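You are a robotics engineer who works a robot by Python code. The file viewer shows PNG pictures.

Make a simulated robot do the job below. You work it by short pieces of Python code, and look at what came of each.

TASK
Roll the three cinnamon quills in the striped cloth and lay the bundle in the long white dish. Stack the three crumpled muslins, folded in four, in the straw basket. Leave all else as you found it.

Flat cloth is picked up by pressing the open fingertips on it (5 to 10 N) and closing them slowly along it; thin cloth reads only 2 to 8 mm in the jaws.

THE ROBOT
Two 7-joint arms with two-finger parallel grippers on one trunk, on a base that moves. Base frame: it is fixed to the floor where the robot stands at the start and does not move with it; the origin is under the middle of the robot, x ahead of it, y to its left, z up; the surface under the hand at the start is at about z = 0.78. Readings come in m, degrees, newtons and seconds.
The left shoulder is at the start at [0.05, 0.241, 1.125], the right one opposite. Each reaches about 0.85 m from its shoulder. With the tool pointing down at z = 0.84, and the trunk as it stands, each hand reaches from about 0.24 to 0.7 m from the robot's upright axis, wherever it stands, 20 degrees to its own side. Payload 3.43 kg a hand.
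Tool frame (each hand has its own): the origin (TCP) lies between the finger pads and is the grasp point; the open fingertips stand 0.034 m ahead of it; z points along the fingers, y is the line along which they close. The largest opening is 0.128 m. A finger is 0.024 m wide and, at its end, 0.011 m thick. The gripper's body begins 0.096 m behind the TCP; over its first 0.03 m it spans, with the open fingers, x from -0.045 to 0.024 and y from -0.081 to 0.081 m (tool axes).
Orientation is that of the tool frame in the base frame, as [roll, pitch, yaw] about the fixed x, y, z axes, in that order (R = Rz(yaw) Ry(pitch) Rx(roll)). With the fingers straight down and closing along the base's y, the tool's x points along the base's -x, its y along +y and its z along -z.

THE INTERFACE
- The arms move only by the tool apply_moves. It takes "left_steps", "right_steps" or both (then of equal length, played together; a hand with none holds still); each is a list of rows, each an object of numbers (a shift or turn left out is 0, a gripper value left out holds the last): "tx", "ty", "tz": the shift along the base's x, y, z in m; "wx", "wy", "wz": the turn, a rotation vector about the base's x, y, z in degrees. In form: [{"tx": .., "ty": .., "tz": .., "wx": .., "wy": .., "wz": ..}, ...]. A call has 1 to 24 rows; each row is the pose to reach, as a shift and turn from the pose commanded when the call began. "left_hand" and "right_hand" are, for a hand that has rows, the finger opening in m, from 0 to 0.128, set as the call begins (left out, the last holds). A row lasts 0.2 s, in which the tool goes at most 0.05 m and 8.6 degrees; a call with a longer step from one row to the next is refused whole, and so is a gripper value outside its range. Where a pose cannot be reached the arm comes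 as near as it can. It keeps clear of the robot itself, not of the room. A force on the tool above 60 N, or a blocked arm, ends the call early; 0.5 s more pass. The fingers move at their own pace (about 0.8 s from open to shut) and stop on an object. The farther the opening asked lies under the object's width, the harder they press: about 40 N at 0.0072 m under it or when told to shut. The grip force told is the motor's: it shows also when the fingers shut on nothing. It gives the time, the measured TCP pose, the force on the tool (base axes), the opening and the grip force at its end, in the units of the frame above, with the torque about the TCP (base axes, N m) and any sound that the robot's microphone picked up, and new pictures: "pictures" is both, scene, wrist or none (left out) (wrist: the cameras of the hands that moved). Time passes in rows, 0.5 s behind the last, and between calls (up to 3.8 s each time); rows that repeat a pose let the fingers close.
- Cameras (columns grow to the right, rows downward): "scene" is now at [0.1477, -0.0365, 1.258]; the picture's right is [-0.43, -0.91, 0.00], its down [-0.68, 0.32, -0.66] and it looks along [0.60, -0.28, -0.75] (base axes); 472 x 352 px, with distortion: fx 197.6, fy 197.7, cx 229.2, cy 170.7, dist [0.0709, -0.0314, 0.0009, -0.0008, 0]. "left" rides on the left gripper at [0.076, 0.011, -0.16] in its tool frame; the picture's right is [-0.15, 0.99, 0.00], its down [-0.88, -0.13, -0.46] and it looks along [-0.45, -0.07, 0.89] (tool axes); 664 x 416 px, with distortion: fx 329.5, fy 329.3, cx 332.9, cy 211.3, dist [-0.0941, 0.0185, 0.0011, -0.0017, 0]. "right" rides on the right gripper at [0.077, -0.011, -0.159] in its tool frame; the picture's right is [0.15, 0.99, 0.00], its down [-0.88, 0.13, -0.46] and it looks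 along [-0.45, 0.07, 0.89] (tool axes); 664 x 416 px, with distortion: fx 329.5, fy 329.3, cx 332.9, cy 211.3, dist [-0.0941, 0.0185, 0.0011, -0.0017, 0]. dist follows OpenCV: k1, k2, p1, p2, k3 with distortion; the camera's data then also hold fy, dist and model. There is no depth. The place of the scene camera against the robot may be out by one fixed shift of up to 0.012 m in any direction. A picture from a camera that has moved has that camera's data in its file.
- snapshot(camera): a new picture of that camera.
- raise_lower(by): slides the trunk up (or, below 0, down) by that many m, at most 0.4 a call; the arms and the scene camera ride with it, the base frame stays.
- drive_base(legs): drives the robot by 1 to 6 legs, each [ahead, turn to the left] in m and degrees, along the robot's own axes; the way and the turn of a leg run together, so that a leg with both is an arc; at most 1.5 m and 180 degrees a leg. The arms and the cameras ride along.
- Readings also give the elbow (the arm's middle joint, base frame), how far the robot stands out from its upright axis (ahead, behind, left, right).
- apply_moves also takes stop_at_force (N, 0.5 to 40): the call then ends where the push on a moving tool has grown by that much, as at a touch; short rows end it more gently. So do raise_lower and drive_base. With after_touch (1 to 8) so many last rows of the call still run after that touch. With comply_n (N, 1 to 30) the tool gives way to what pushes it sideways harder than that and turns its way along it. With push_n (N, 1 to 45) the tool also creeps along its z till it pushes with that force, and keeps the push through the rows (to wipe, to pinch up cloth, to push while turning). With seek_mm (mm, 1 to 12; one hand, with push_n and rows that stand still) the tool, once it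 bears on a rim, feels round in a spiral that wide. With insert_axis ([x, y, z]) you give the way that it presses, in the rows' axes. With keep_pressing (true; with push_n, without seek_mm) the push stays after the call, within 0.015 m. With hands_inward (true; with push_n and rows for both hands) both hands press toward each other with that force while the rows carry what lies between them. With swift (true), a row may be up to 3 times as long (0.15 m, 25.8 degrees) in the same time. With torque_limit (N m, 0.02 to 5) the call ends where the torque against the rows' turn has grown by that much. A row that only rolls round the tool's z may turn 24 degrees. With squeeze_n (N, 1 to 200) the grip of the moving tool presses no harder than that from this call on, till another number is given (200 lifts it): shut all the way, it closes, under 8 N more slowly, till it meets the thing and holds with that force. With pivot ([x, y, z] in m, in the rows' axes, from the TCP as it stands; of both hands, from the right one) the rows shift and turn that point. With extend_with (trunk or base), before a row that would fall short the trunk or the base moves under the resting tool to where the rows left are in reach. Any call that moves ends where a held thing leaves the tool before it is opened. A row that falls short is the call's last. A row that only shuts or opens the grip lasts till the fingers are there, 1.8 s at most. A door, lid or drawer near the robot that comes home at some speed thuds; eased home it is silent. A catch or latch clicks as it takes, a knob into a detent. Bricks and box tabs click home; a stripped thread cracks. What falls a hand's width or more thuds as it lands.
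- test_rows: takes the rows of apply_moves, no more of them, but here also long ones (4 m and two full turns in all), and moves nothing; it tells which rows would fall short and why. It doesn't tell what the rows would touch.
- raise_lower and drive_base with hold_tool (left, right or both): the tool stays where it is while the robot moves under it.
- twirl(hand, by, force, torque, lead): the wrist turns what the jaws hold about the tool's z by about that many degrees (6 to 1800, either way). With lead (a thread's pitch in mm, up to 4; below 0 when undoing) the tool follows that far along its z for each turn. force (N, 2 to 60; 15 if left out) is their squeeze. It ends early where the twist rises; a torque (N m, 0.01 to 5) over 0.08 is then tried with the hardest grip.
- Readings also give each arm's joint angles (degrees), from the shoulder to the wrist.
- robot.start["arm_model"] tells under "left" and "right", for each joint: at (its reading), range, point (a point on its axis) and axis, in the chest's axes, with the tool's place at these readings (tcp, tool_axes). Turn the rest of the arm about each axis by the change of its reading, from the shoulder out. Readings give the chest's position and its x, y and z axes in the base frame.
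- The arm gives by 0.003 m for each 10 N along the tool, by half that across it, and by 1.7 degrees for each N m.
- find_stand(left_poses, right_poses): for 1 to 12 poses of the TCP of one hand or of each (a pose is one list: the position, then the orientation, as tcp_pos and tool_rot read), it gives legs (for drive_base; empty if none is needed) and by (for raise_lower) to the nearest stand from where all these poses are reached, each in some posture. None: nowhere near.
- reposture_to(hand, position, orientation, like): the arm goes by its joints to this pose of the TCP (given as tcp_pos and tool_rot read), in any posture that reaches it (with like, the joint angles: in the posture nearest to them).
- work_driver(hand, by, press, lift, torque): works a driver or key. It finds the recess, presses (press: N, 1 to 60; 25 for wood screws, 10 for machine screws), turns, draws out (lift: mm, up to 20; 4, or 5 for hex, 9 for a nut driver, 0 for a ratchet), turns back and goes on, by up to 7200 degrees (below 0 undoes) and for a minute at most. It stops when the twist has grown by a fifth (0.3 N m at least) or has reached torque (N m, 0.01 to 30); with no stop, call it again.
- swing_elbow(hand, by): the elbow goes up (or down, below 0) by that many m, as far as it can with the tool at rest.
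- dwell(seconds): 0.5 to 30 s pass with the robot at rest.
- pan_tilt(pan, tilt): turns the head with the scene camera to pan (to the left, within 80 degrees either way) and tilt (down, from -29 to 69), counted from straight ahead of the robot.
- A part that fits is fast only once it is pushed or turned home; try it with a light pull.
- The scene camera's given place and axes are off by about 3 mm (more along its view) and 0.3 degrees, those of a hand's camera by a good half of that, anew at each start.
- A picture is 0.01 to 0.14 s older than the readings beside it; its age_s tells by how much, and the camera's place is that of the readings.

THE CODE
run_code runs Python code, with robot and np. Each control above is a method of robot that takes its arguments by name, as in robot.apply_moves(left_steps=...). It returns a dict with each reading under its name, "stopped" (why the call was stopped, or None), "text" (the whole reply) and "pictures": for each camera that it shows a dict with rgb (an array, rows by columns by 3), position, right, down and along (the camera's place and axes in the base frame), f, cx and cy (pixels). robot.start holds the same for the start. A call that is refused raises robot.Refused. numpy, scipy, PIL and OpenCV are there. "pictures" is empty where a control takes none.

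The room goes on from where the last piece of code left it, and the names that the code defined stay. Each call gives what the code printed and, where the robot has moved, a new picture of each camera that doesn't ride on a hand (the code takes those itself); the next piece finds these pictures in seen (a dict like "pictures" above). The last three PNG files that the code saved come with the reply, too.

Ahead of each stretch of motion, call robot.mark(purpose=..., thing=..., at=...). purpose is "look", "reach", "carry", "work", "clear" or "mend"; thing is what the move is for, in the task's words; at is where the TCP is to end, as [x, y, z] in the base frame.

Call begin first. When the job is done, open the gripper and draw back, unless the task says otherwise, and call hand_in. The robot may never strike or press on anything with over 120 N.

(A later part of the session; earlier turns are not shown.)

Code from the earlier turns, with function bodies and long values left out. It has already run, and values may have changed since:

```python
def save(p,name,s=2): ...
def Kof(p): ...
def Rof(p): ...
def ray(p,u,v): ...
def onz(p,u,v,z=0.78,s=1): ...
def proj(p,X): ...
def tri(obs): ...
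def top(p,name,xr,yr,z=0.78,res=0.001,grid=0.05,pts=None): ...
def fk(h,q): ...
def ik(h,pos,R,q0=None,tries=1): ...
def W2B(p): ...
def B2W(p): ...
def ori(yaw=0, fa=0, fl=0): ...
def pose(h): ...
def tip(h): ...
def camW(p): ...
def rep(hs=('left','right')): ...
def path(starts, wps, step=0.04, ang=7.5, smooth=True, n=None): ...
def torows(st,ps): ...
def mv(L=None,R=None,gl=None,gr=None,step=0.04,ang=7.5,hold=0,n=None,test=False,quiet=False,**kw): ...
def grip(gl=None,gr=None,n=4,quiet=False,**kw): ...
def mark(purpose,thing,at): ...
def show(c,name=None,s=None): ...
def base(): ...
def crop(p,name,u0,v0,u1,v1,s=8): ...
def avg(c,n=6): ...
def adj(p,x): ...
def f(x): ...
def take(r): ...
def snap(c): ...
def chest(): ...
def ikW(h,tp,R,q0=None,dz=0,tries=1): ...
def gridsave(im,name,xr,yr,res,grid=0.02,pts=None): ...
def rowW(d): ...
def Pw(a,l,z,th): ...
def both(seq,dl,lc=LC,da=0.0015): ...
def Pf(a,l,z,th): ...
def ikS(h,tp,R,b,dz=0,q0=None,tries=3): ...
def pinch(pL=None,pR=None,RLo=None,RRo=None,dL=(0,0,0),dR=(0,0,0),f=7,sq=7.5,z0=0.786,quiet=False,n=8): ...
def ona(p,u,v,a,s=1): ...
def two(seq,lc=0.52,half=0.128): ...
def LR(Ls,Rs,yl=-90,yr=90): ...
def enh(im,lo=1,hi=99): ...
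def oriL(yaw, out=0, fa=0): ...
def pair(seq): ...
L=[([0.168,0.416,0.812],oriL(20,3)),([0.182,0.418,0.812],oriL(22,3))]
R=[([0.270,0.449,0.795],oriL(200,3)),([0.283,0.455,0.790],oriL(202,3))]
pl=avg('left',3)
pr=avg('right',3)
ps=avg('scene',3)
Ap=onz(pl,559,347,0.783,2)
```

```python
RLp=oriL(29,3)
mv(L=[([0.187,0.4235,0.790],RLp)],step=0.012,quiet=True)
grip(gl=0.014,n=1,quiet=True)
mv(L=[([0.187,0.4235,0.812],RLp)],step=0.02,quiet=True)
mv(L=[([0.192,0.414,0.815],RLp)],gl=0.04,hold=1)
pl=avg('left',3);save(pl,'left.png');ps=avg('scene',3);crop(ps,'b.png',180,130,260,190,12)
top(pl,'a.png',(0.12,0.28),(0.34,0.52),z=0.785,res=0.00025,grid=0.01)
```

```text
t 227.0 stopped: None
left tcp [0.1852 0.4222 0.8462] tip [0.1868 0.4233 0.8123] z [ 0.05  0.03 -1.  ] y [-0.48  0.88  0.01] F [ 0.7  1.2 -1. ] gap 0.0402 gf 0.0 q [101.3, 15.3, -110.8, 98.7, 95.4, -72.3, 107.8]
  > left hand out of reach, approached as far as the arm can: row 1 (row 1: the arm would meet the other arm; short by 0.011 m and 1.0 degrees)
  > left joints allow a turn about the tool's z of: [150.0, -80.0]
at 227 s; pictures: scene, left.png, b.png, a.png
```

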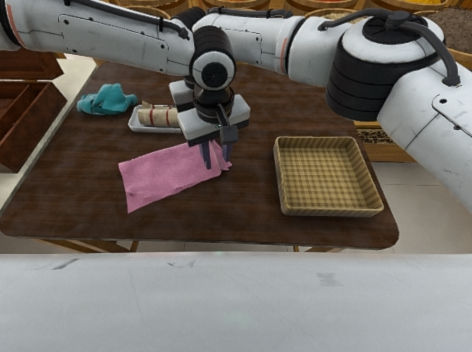

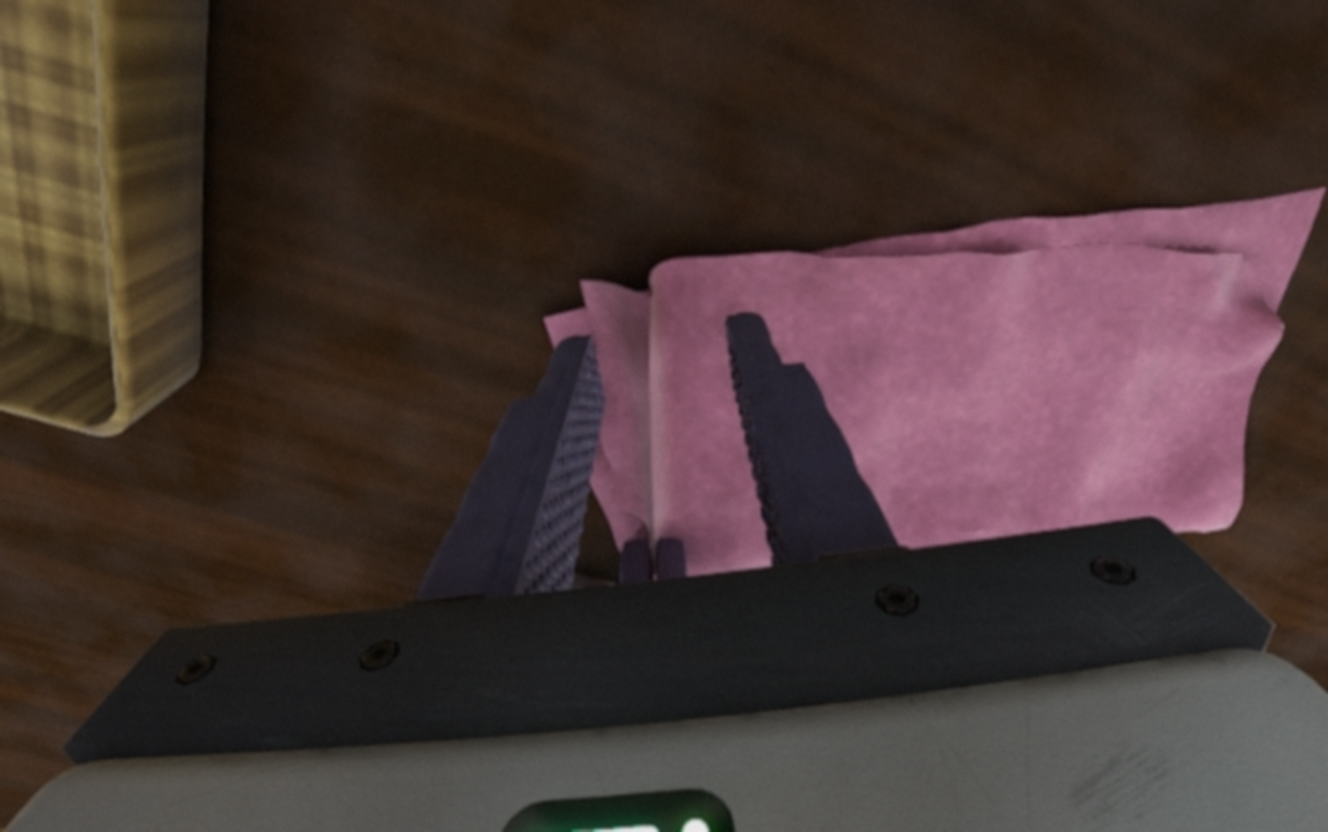

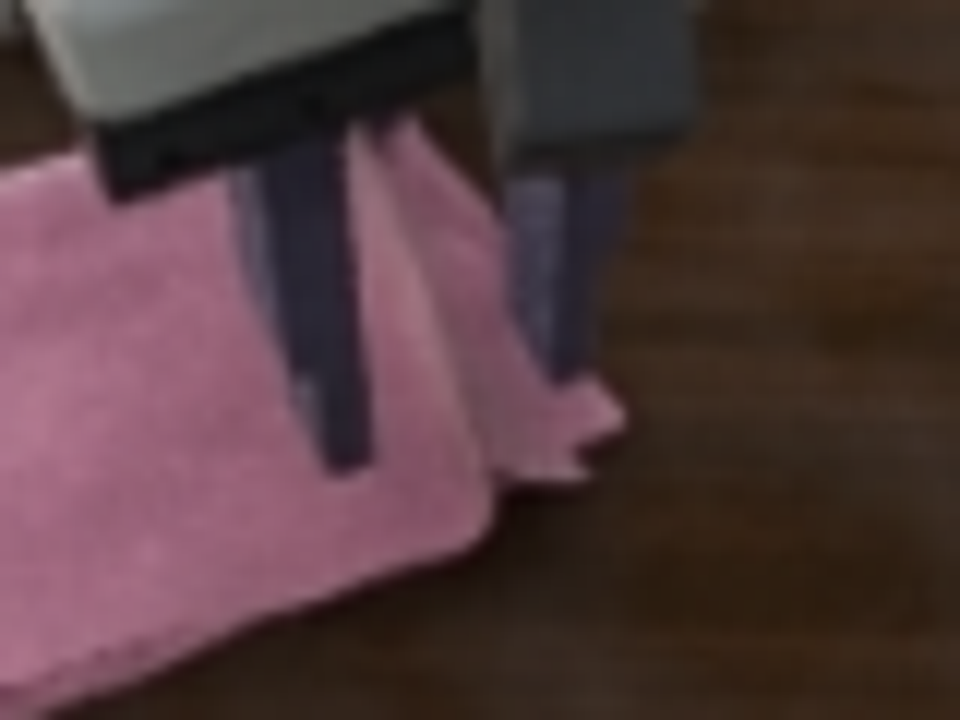

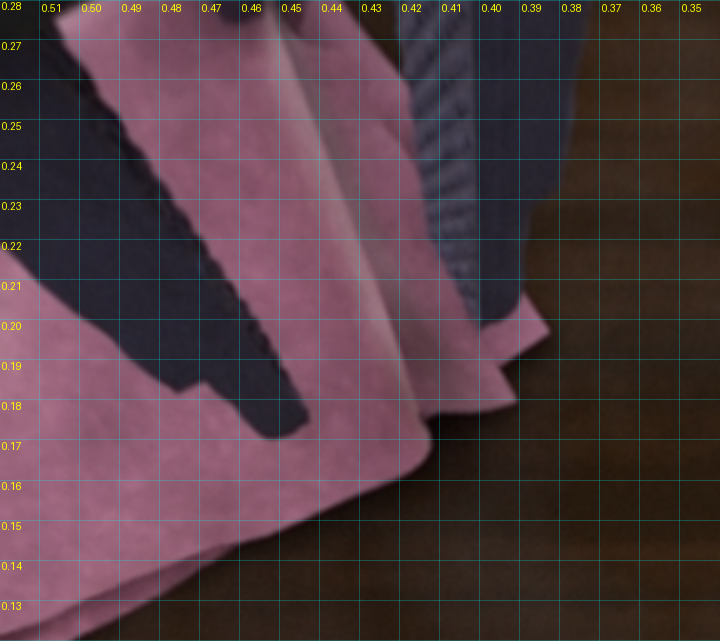

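```python
print(base(), tip('left'), tip('right'))
rep()
ps=avg('scene',3); save(ps,'s.png',2)
pl=avg('left',3); save(pl,'l.png',1.5)
pr=avg('right',3); save(pr,'r.png',1.5)
import inspect
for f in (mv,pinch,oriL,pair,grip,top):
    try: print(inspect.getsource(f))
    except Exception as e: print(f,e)
```

```text
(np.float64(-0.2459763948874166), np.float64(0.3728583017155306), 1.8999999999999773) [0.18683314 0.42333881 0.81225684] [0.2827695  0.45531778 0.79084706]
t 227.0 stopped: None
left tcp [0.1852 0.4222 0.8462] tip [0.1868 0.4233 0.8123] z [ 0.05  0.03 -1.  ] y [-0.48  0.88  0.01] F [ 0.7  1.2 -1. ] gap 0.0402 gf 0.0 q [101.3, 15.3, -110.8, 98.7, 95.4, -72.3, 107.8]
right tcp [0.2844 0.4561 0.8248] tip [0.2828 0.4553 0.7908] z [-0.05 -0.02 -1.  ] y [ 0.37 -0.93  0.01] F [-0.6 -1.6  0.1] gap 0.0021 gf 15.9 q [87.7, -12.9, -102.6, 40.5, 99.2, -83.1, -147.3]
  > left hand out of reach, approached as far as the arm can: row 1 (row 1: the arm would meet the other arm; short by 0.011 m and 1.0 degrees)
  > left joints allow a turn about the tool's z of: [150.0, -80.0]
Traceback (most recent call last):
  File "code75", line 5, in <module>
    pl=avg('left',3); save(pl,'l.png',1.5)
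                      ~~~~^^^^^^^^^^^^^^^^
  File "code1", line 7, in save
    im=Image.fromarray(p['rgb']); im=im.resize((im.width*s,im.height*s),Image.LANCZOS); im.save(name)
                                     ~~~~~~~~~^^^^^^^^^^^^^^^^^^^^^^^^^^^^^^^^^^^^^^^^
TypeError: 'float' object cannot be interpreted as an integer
at 227 s; pictures: s.png
```

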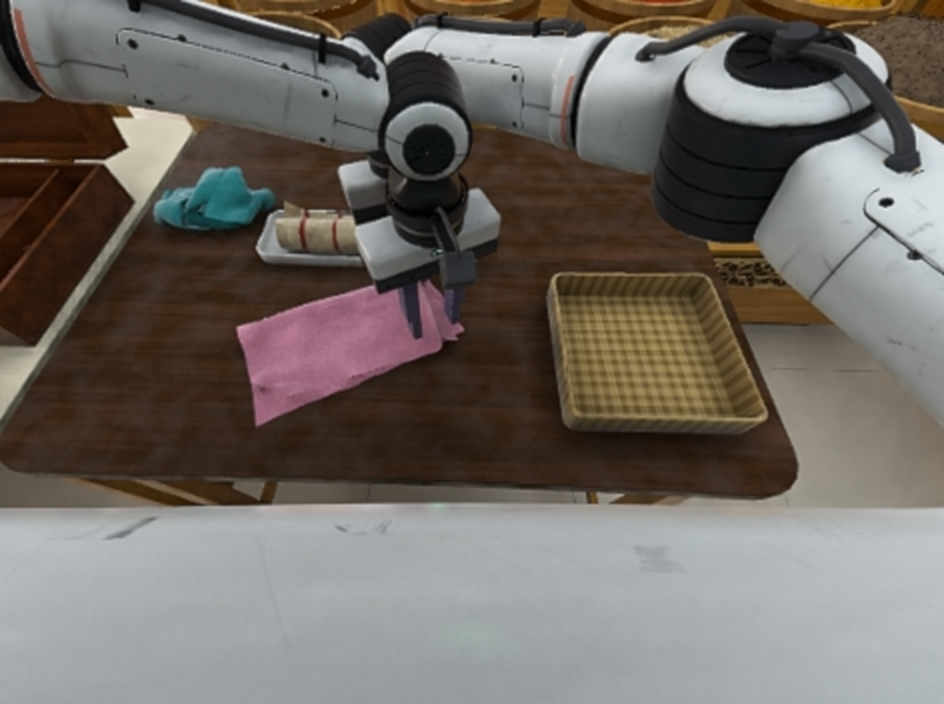

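```python
pl=avg('left',3); save(pl,'l.png',2)
pr=avg('right',3); save(pr,'r.png',2)
```

```text
at 227 s; pictures: l.png, r.png
```

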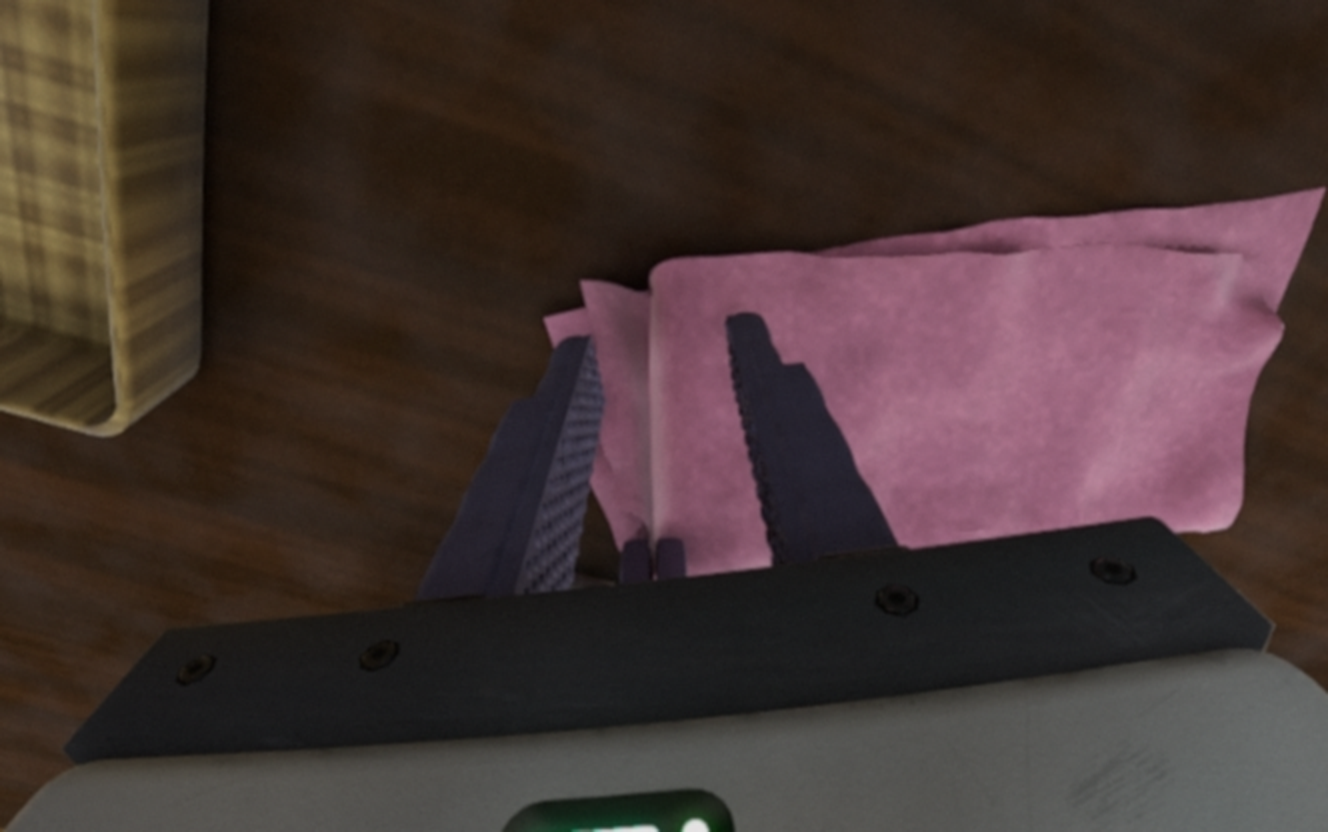

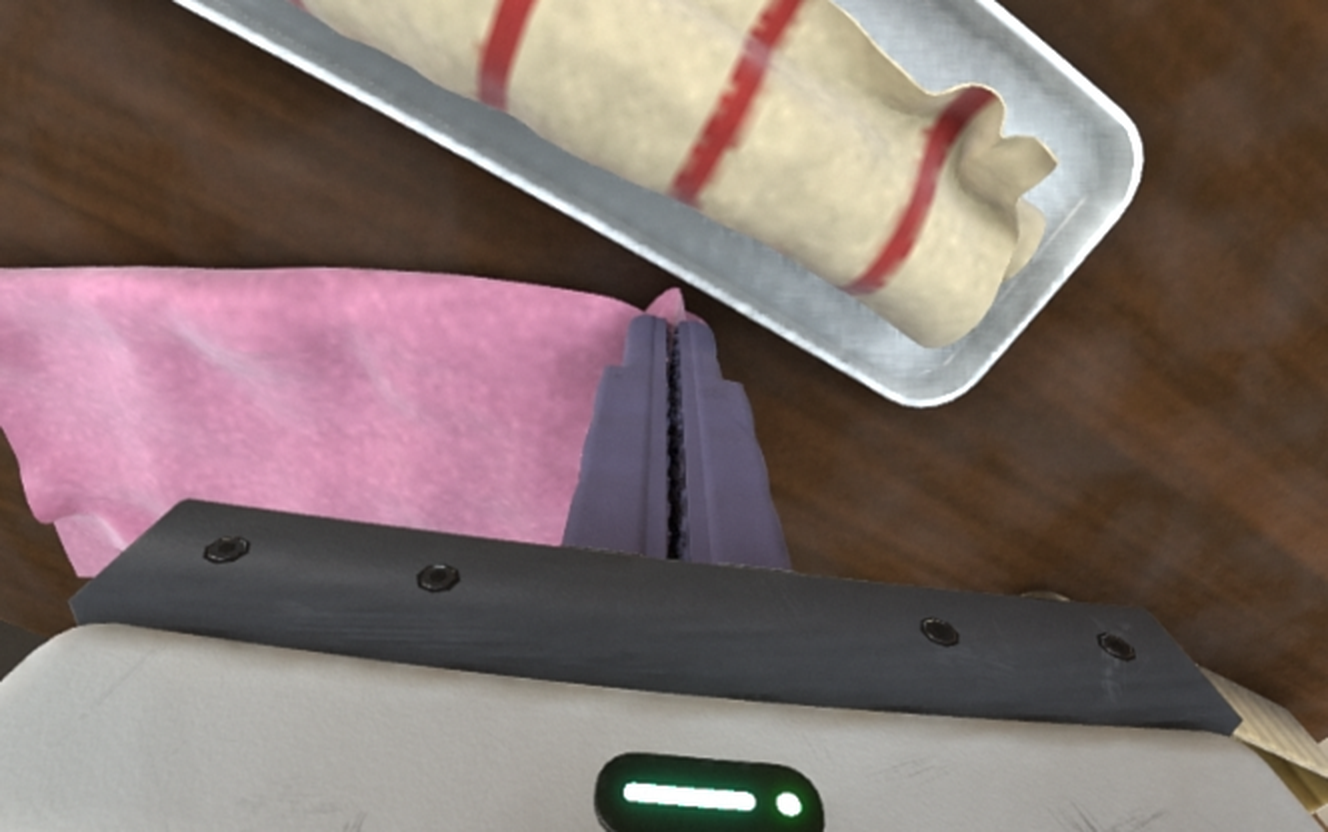

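```python
A1=onz(pl,545,318,0.781,2);T1=onz(pl,582,281,0.783,2);print(A1,T1)
def foot(c,yaw,gap):
    R=ori(yaw);x=R[:2,0];y=R[:2,1];P=[]
    for s in(-1,1):
        for dx in(-0.012,0.012):
            for dy in(gap/2,gap/2+0.011): P.append(np.array(c[:2])+x*dx+y*s*dy)
    return P
e=np.array([0.866,0.5]);n=np.array([-0.5,0.866])
c=A1[:2]+e*0.012+n*(0.008+0.020);print(c)
top(pl,'t.png',(0.12,0.32),(0.34,0.54),z=0.782,res=0.00025,grid=0.02,pts=foot(c,29,0.04))
top(ps,'t2.png',(0.0,0.36),(0.3,0.76),z=0.782,res=0.0005,grid=0.05,pts=foot(c,29,0.04))
mv(L=[([c[0],c[1],0.80],oriL(29,3)),([c[0],c[1],0.784],oriL(29,3))],R=[(tip('right'),oriL(202,13)),(tip('right'),oriL(202,13))],test=True)
```

```text
[0.19872302 0.38319806 0.781     ] [0.18054909 0.39163683 0.783     ]
[0.19511502 0.41344606]
2 rows left hand would fall short: row 1, 2 (row 1: the arm would meet the other arm; short by 0.012 m and 0.0 degrees; the last pose is in reach with the trunk moved by 0.05 m; with extend_with the robot looks for a place from which the rows are in reach)
right hand would fall short: row 1, 2 (row 1: the arm would meet the robot's body; short by 0.004 m and 5.0 degrees; no clear posture reaches the last pose from here; it does with the base 0.2 m ahead and 0.0 to the left and the trunk moved by -0.3; it does with the tool turned by [-17.0, -24.0, -5.0] degrees about the base axes; with extend_with the robot looks for a place from which the rows are in reach)
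at 227 s; pictures: scene, t.png, t2.png
```

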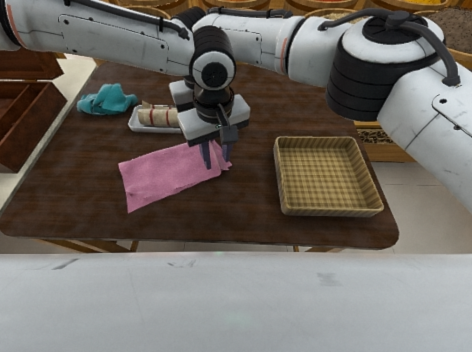

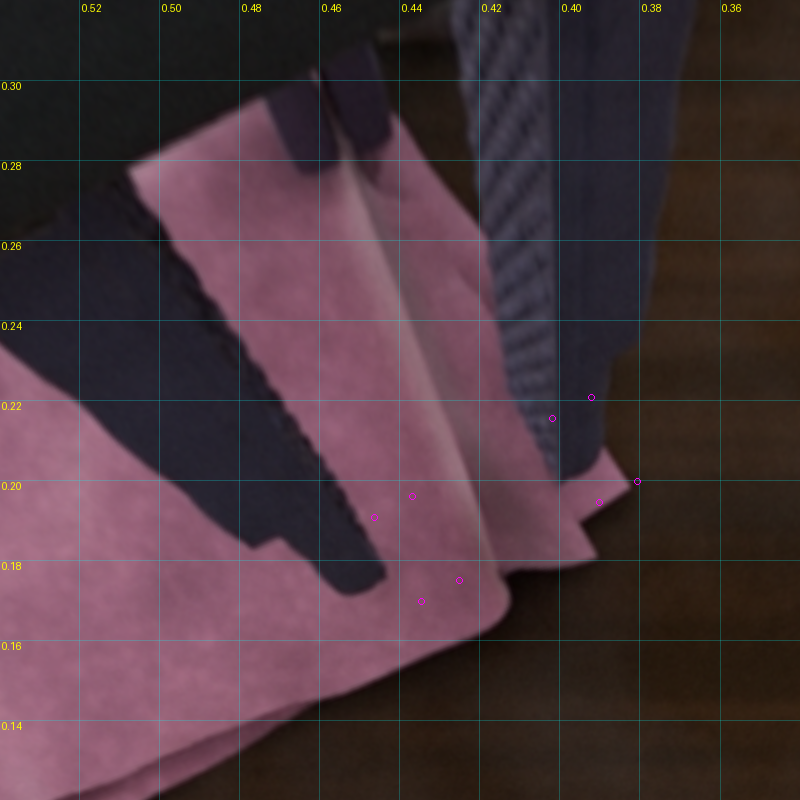

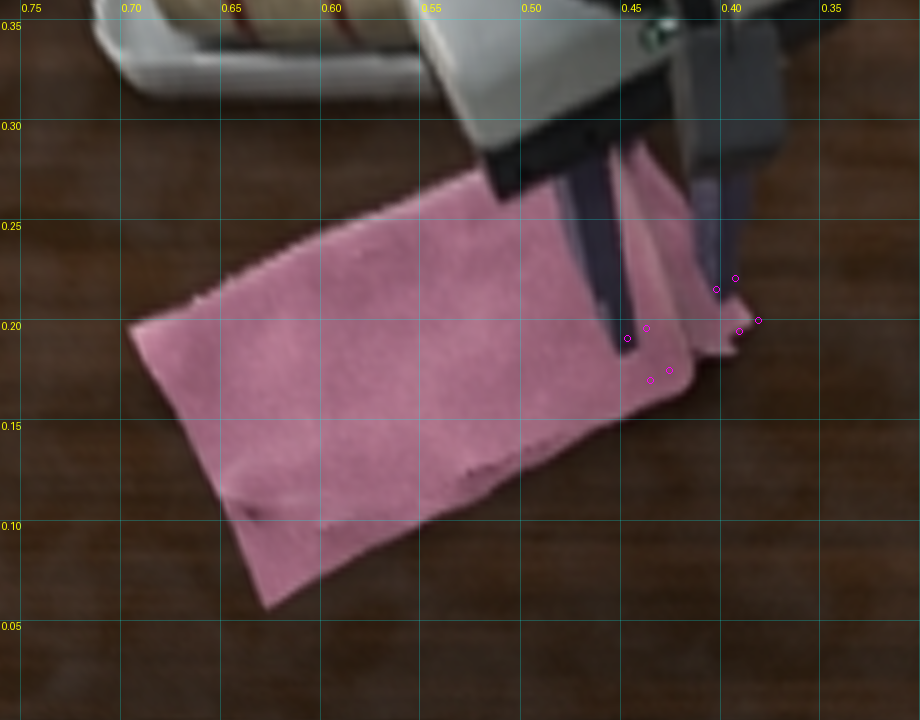

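```python
tr=tip('right')
for ol,orr,ee in [(7,3,0.012),(9,3,0.012),(7,6,0.012),(6,7,0.011),(8,6,0.012),(10,3,0.012),(5,7,0.009)]:
    c=A1[:2]+e*ee+n*(0.028)
    print(ol,orr,ee,end=' ')
    mv(L=[([c[0],c[1],0.80],oriL(29,ol)),([c[0],c[1],0.784],oriL(29,ol))],R=[(tr,oriL(202,orr)),(tr,oriL(202,orr))],test=True)
```

```text
7 3 0.012 1 rows every row is in reach
9 3 0.012 2 rows every row is in reach
7 6 0.012 1 rows left hand would fall short: row 1 (row 1: the arm would meet the other arm; short by 0.012 m and 1.0 degrees; another posture of the arm reaches the last pose; with extend_with the robot looks for a place from which the rows are in reach)
6 7 0.011 1 rows left hand would fall short: row 1 (row 1: the arm would meet the other arm; short by 0.026 m and 2.0 degrees; another posture of the arm reaches the last pose; with extend_with the robot looks for a place from which the rows are in reach)
right hand would fall short: row 1 (row 1: the arm would meet the robot's body; short by 0.003 m and 4.0 degrees; the last pose is in reach with the trunk moved by -0.05 m; with extend_with the robot looks for a place from which the rows are in reach)
8 6 0.012 2 rows every row is in reach
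10 3 0.012 2 rows every row is in reach
5 7 0.009 1 rows left hand would fall short: row 1 (row 1: the arm would meet the other arm; short by 0.027 m and 2.0 degrees; the last pose is in reach with the trunk moved by 0.05 m; with extend_with the robot looks for a place from which the rows are in reach)
right hand would fall short: row 1 (row 1: the arm would meet the robot's body; short by 0.003 m and 4.0 degrees; the last pose is in reach with the trunk moved by -0.05 m; with extend_with the robot looks for a place from which the rows are in reach)
at 227 s; pictures: scene
```

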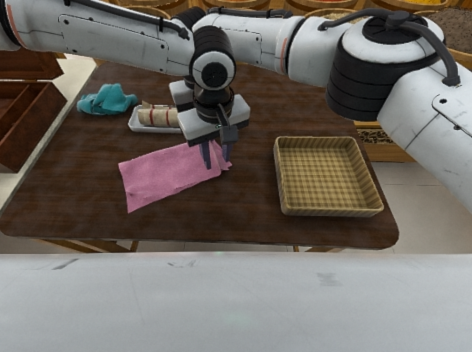

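```python
c=A1[:2]+e*0.014+n*(0.028);c2=c+n*0.017
RLo=oriL(29,8.5)
t=mv(L=[([c[0],c[1],0.80],RLo),([c[0],c[1],0.782],RLo),([c2[0],c2[1],0.782],RLo)],test=True,step=0.01)
if 'every row' in t['text']:
    mark('mend','pink muslin: both layers at the corner',[c[0],c[1],0.782])
    mv(L=[([c[0],c[1],0.793],RLo)],step=0.02)
    pl=avg('left',3);crop(pl,'l.png',230,110,410,260,6)
    top(pl,'t.png',(0.12,0.32),(0.34,0.54),z=0.782,res=0.00025,grid=0.02,pts=foot(c,29,0.04))
```

```text
7 rows every row is in reach
t 228.0 stopped: None
left tcp [0.1926 0.4118 0.8267] tip [0.1969 0.414  0.793 ] z [ 0.13  0.06 -0.99] y [-0.49  0.87 -0.01] F [-0.2  1.4 -1.1] gap 0.0402 gf 0.0 q [100.2, 11.5, -113.2, 98.1, 89.4, -70.7, 113.4]
  > left joints allow a turn about the tool's z of: [280.0, -60.0]
at 228 s; pictures: scene, l.png, t.png
```

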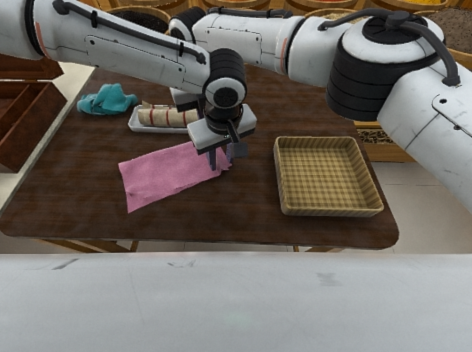

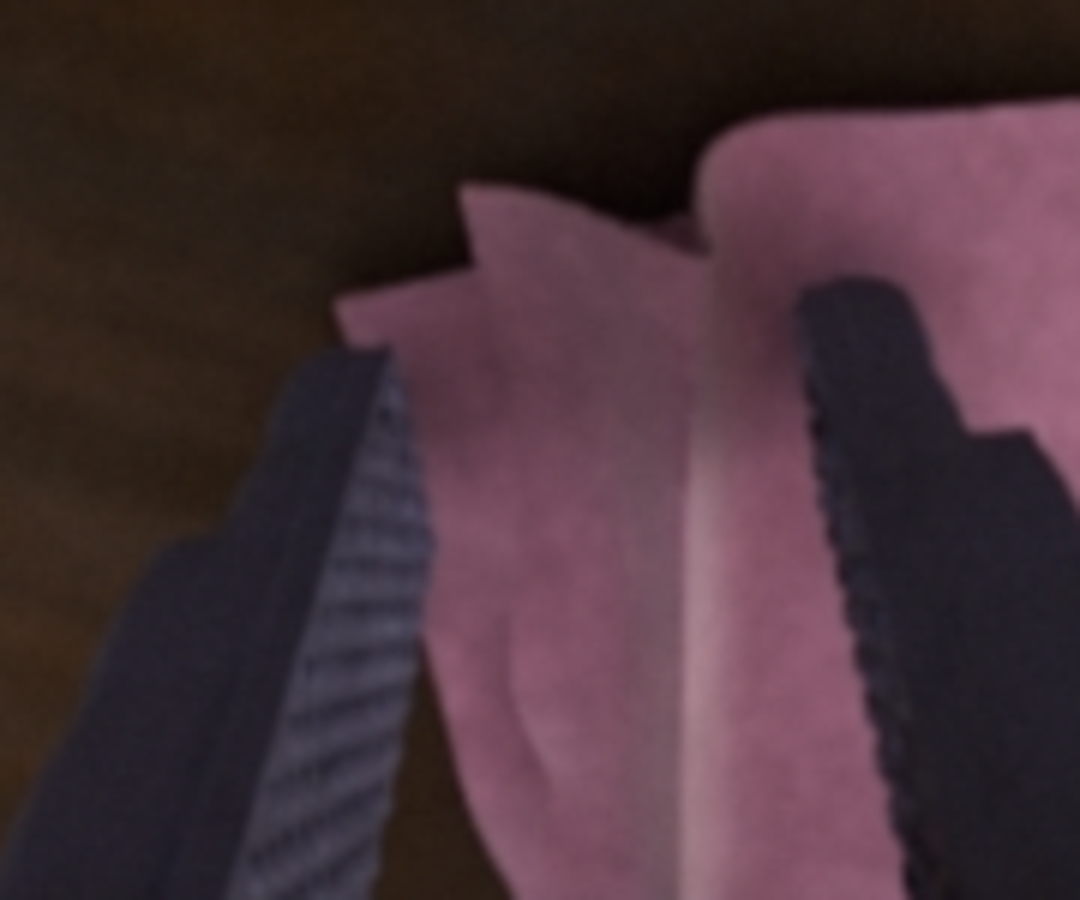

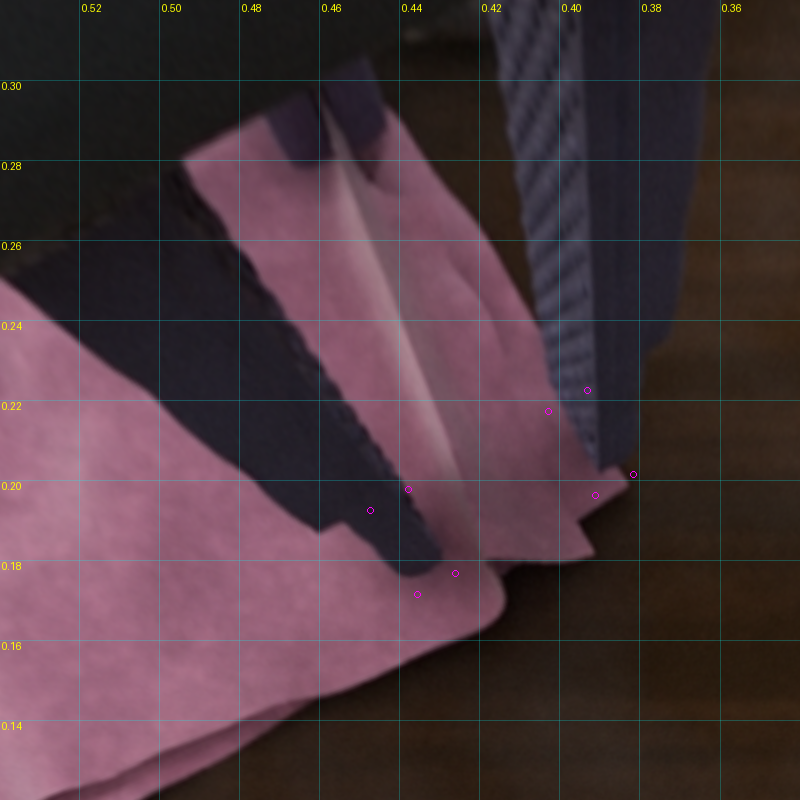

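```python
c=A1[:2]+e*0.016+n*(0.0305);c2=c+n*0.013
t=mv(L=[([c[0],c[1],0.782],RLo),([c2[0],c2[1],0.782],RLo)],test=True,step=0.01)
if 'every row' in t['text']:
    pinch(pL=c,RLo=RLo,dL=(n[0]*0.013,n[1]*0.013,0),f=7,sq=20,z0=0.788,n=9)
    pl=avg('left',2);crop(pl,'l.png',200,90,460,300,4)
```

```text
4 rows every row is in reach
left pressed at [0.1984 0.4189 0.7833] 6.8
t 231.5 stopped: None
left tcp [0.1881 0.4268 0.817 ] tip [0.1925 0.4294 0.7834] z [ 0.13  0.08 -0.99] y [-0.49  0.87  0.  ] F [1.1 0.6 5.8] gap 0.0029 gf 31.0 q [99.7, 13.5, -114.5, 100.6, 87.2, -70.2, 114.3]
  > left joints allow a turn about the tool's z of: [280.0, -60.0]
at 232 s; pictures: scene, l.png
```

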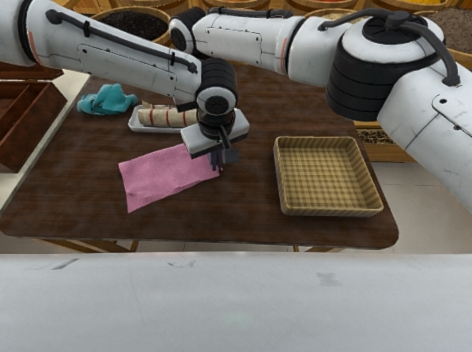

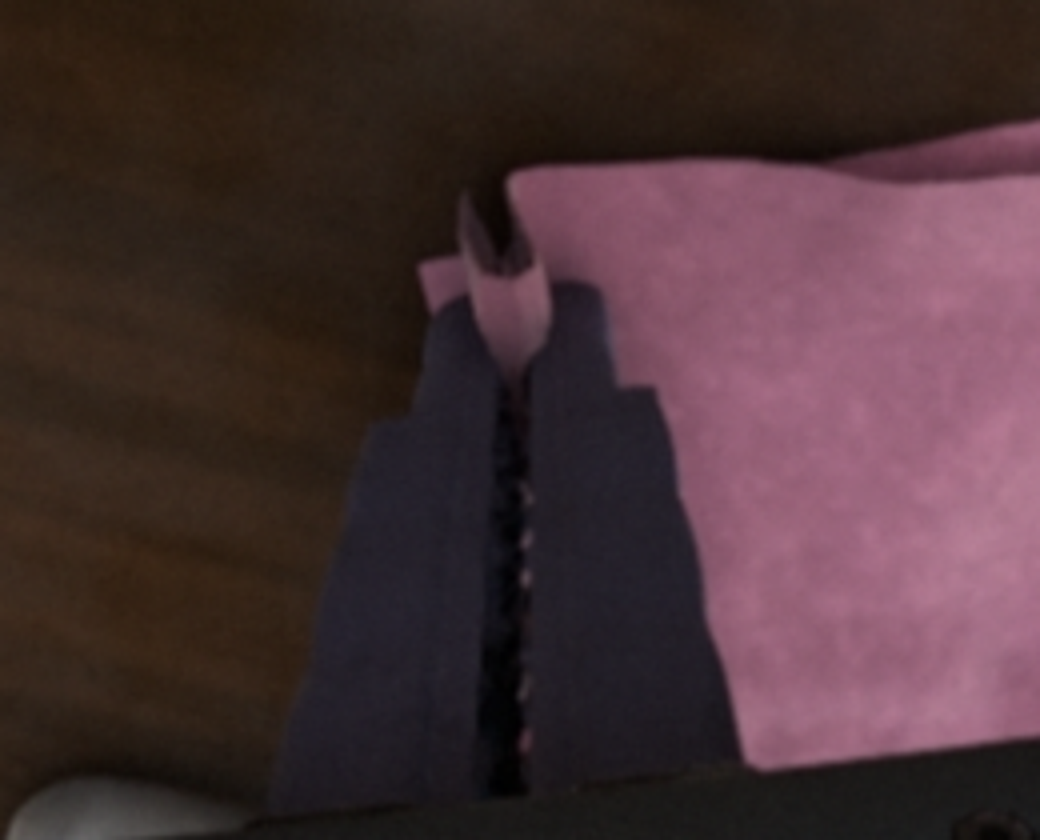

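```python
tl=tip('left');tr=tip('right')
d=np.array([-0.41*0.015,0.91*0.015,0])
mark('work','pink muslin: lift the folded strip',tl+d+[0,0,0.06])
L=[(tl+d+[-0.002,-0.001,0.06],oriL(27,8.5))];R=[(tr+d+[0,0,0.0525],oriL(202,3))]
t=mv(L=L,R=R,test=True,step=0.02)
if 'every row' in t['text']:
    mv(L=L,R=R,step=0.02)
    pl=avg('left',2);save(pl,'l.png',2);ps=avg('scene',2);crop(ps,'s.png',100,90,290,230,6)
```

```text
5 rows every row is in reach
t 233.0 stopped: None
left tcp [0.18   0.4407 0.8736] tip [0.1843 0.443  0.84  ] z [ 0.13  0.07 -0.99] y [-0.46  0.89  0.  ] F [ 0.5  0.8 -0.9] gap 0.0029 gf 20.2 q [105.2, 18.3, -109.9, 105.8, 92.2, -75.0, 110.8]
right tcp [0.2784 0.4702 0.8771] tip [0.2768 0.4697 0.8431] z [-0.05 -0.02 -1.  ] y [ 0.38 -0.92 -0.  ] F [-0.1 -1.3 -0.8] gap 0.0021 gf 16.0 q [92.3, -13.6, -98.7, 41.6, 100.1, -87.8, -146.0]
  > left joints allow a turn about the tool's z of: [280.0, -60.0]
  > right joints allow a turn about the tool's z of: [320.0, -20.0]
at 233 s; pictures: scene, l.png, s.png
```

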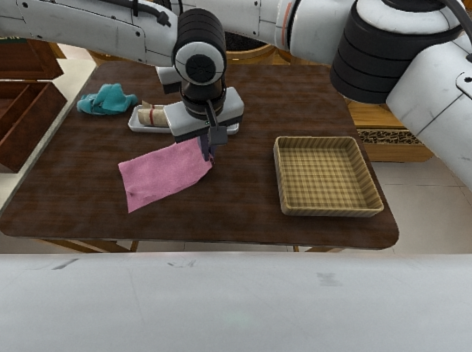

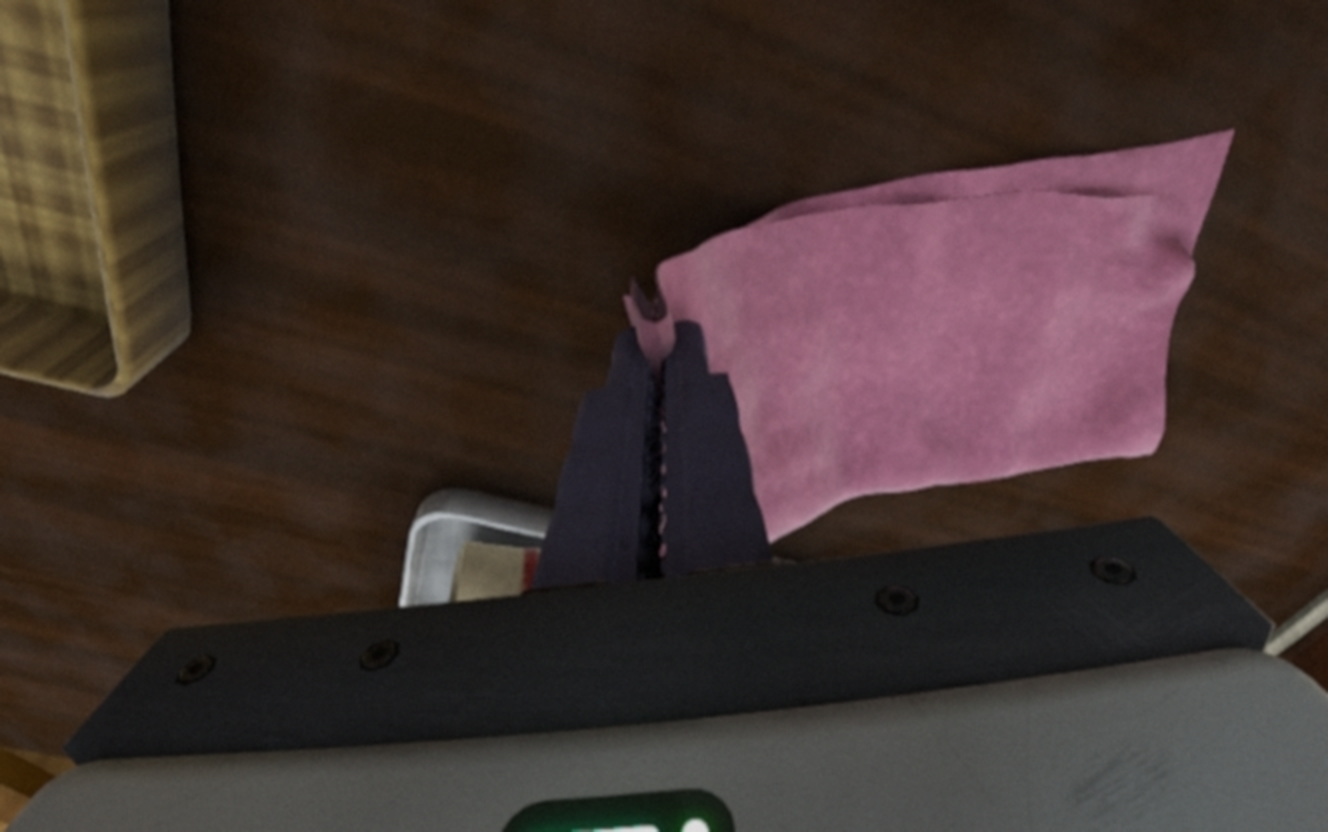

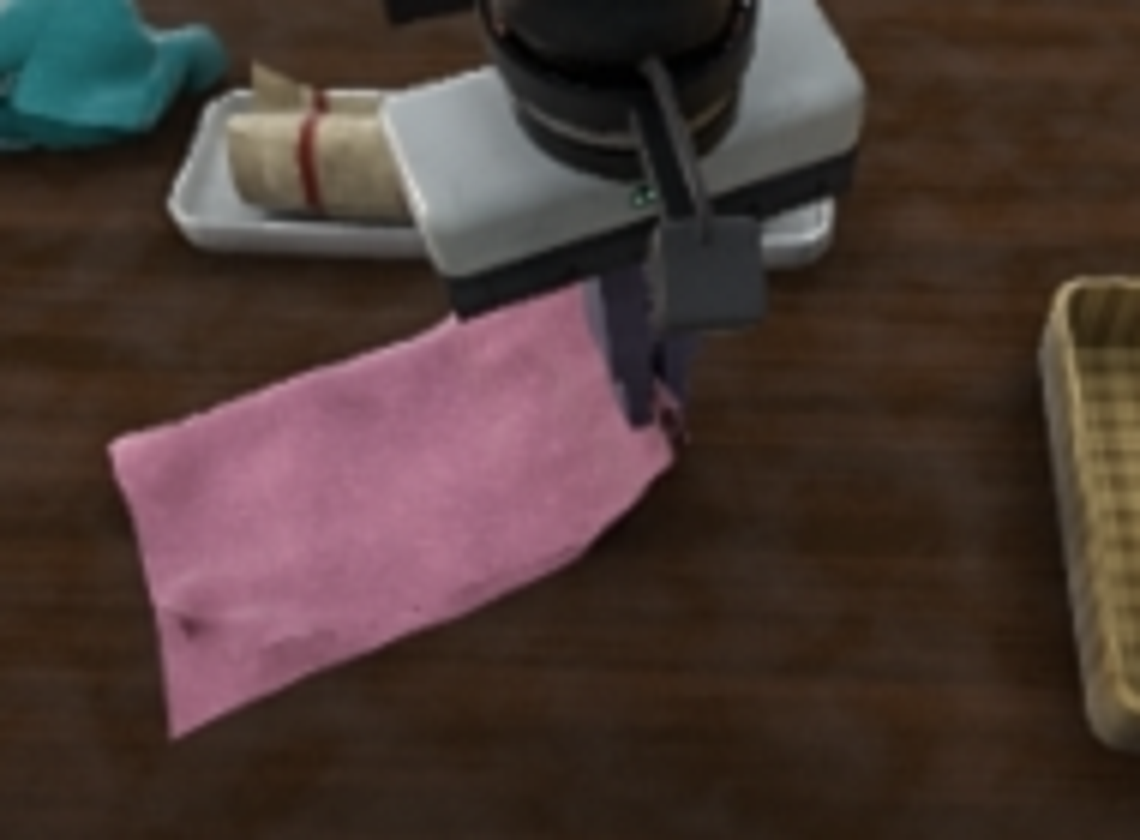

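```python
seqA=[(0.222,0.475,0.95,192,0.0485,7,0),(0.212,0.475,1.06,178,0.049,9,0),(0.19,0.43,1.10,145,0.049,12,0),(0.14,0.30,1.105,105,0.049,12,0),(0.085,0.165,1.10,90,0.049,12,0)]
seqB=[(0.075,0.162,1.04,90,0.049,12,0),(0.235,0.162,0.91,90,0.049,12,0),(0.125,0.162,0.80,90,0.049,12,0)]
for k in range(1,6):
    L,R=pair(seqA[:k]);t=mv(L=L,R=R,test=True)
L,R=pair(seqA+seqB);t=mv(L=L,R=R,test=True)
```

```text
4 rows right hand would fall short: row 2, 3, 4 (row 2: the arm would meet the robot's body; short by 0.007 m and 1.0 degrees; no clear posture reaches the last pose from here; it does with the base 0.2 m ahead and 0.0 to the left and the trunk moved by -0.15; it does with the tool turned by [-11.0, -10.0, -1.0] degrees about the base axes; with extend_with the robot looks for a place from which the rows are in reach)
7 rows right hand would fall short: row 2, 3, 4, 5, 6, 7 (row 2: the arm would meet the robot's body; short by 0.007 m and 1.0 degrees; no clear posture reaches the last pose from here; it does with the base 0.2 m ahead and 0.0 to the left; it does with the tool turned by [-7.0, -29.0, -5.0] degrees about the base axes; with extend_with the robot looks for a place from which the rows are in reach)
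12 rows right hand would fall short: row 2, 3, 4, 5, 6, 7, 8 (row 2: the arm would meet the robot's body; short by 0.006 m and 1.0 degrees; another posture of the arm reaches the last pose; with extend_with the robot looks for a place from which the rows are in reach)
17 rows right hand would fall short: row 2, 3, 4, 5, 6, 7, 8 (row 2: the arm would meet the robot's body; short by 0.008 m and 1.0 degrees; another posture of the arm reaches the last pose; with extend_with the robot looks for a place from which the rows are in reach)
21 rows right hand would fall short: row 2, 3, 4, 5, 6, 7, 8 (row 2: the arm would meet the robot's body; short by 0.008 m and 1.0 degrees; another posture of the arm reaches the last pose; with extend_with the robot looks for a place from which the rows are in reach)
31 rows right hand would fall short: row 2, 3, 4 (row 2: the arm would meet the robot's body; short by 0.047 m and 5.0 degrees; another posture of the arm reaches the last pose; with extend_with the robot looks for a place from which the rows are in reach)
at 233 s; pictures: scene
```

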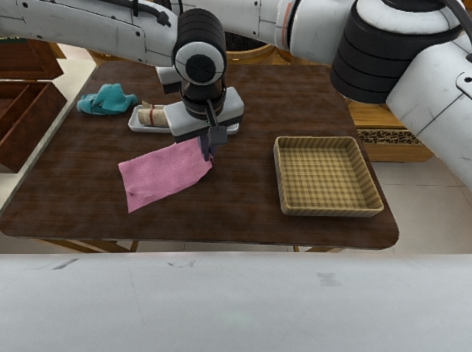

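```python
seqA=[(0.222,0.44,0.95,192,0.0485,7,0),(0.21,0.42,1.055,178,0.049,9,0),(0.185,0.385,1.10,145,0.049,12,0),(0.14,0.29,1.105,105,0.049,12,0),(0.085,0.165,1.10,90,0.049,12,0)]
for k in (2,5):
    L,R=pair(seqA[:k]);t=mv(L=L,R=R,test=True)
L,R=pair(seqA+seqB);t=mv(L=L,R=R,test=True)
```

```text
7 rows every row is in reach
20 rows every row is in reach
31 rows every row is in reach
at 233 s; pictures: scene
```

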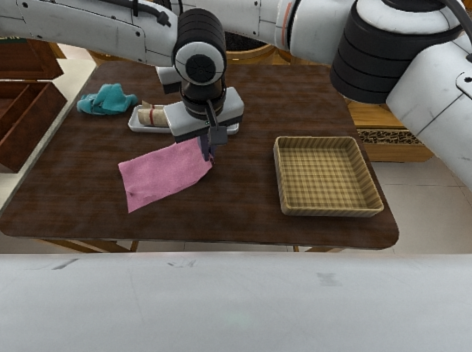

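```python
mark('carry','pink muslin to the straw basket',[0.085,0.165,1.10])
L,R=pair(seqA);mv(L=L,R=R,step=0.035,ang=7)
ps=avg('scene',2);save(ps,'s.png',2);pl=avg('left',2);save(pl,'l.png',1);pr=avg('right',2);save(pr,'r.png',1)
```

```text
t 237.9 stopped: None
left tcp [0.0842 0.2206 1.1332] tip [0.084  0.2135 1.0999] z [-0.01 -0.21 -0.98] y [ 1.   -0.01 -0.01] F [ 0.8  1.  -0.7] gap 0.0029 gf 19.9 q [118.0, -9.4, -74.2, 74.5, 115.2, -94.6, -0.7]
right tcp [0.0849 0.109  1.1331] tip [0.0849 0.1162 1.0999] z [-0.    0.21 -0.98] y [-1.  0.  0.] F [-0.4  1.9 -0.2] gap 0.0021 gf 16.1 q [131.6, 68.3, -89.8, 113.2, 129.6, -108.1, -31.8]
  > left joints allow a turn about the tool's z of: [170.0, -190.0]
  > right joints allow a turn about the tool's z of: [210.0, -140.0]
at 241 s; pictures: scene, s.png, l.png, r.png
```

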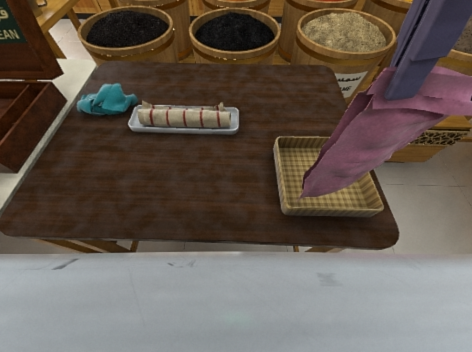

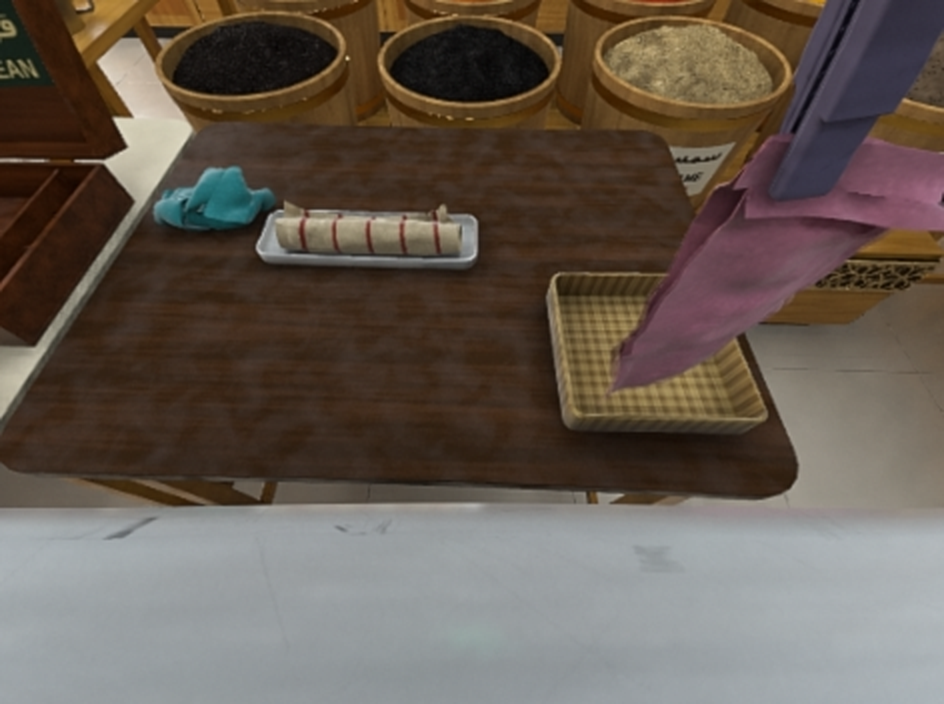

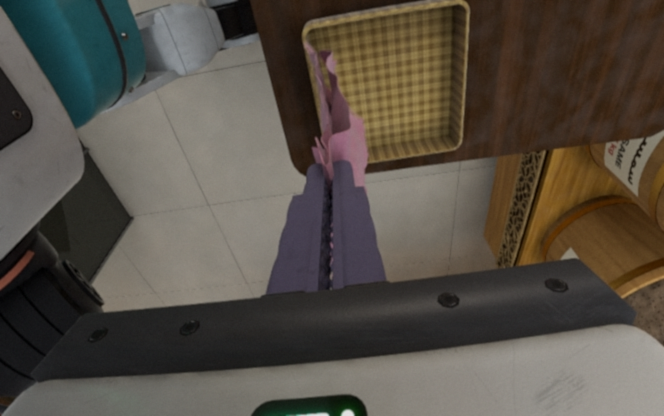

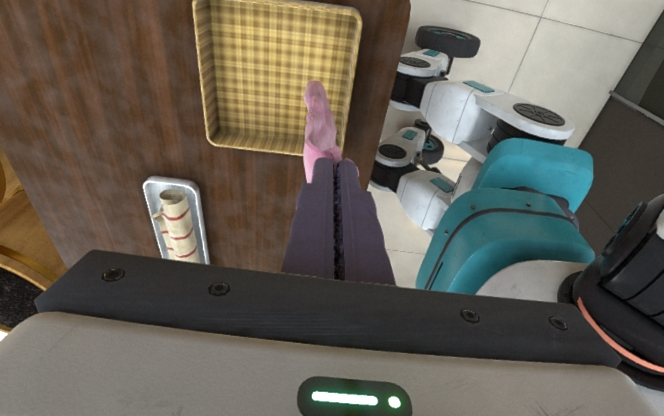

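```python
crop(ps,'s.png',280,60,472,230,6);crop(pl,'l.png',270,10,420,190,6);crop(pr,'r.png',260,50,400,190,6)
```

```text
at 241 s; pictures: s.png, l.png, r.png
```

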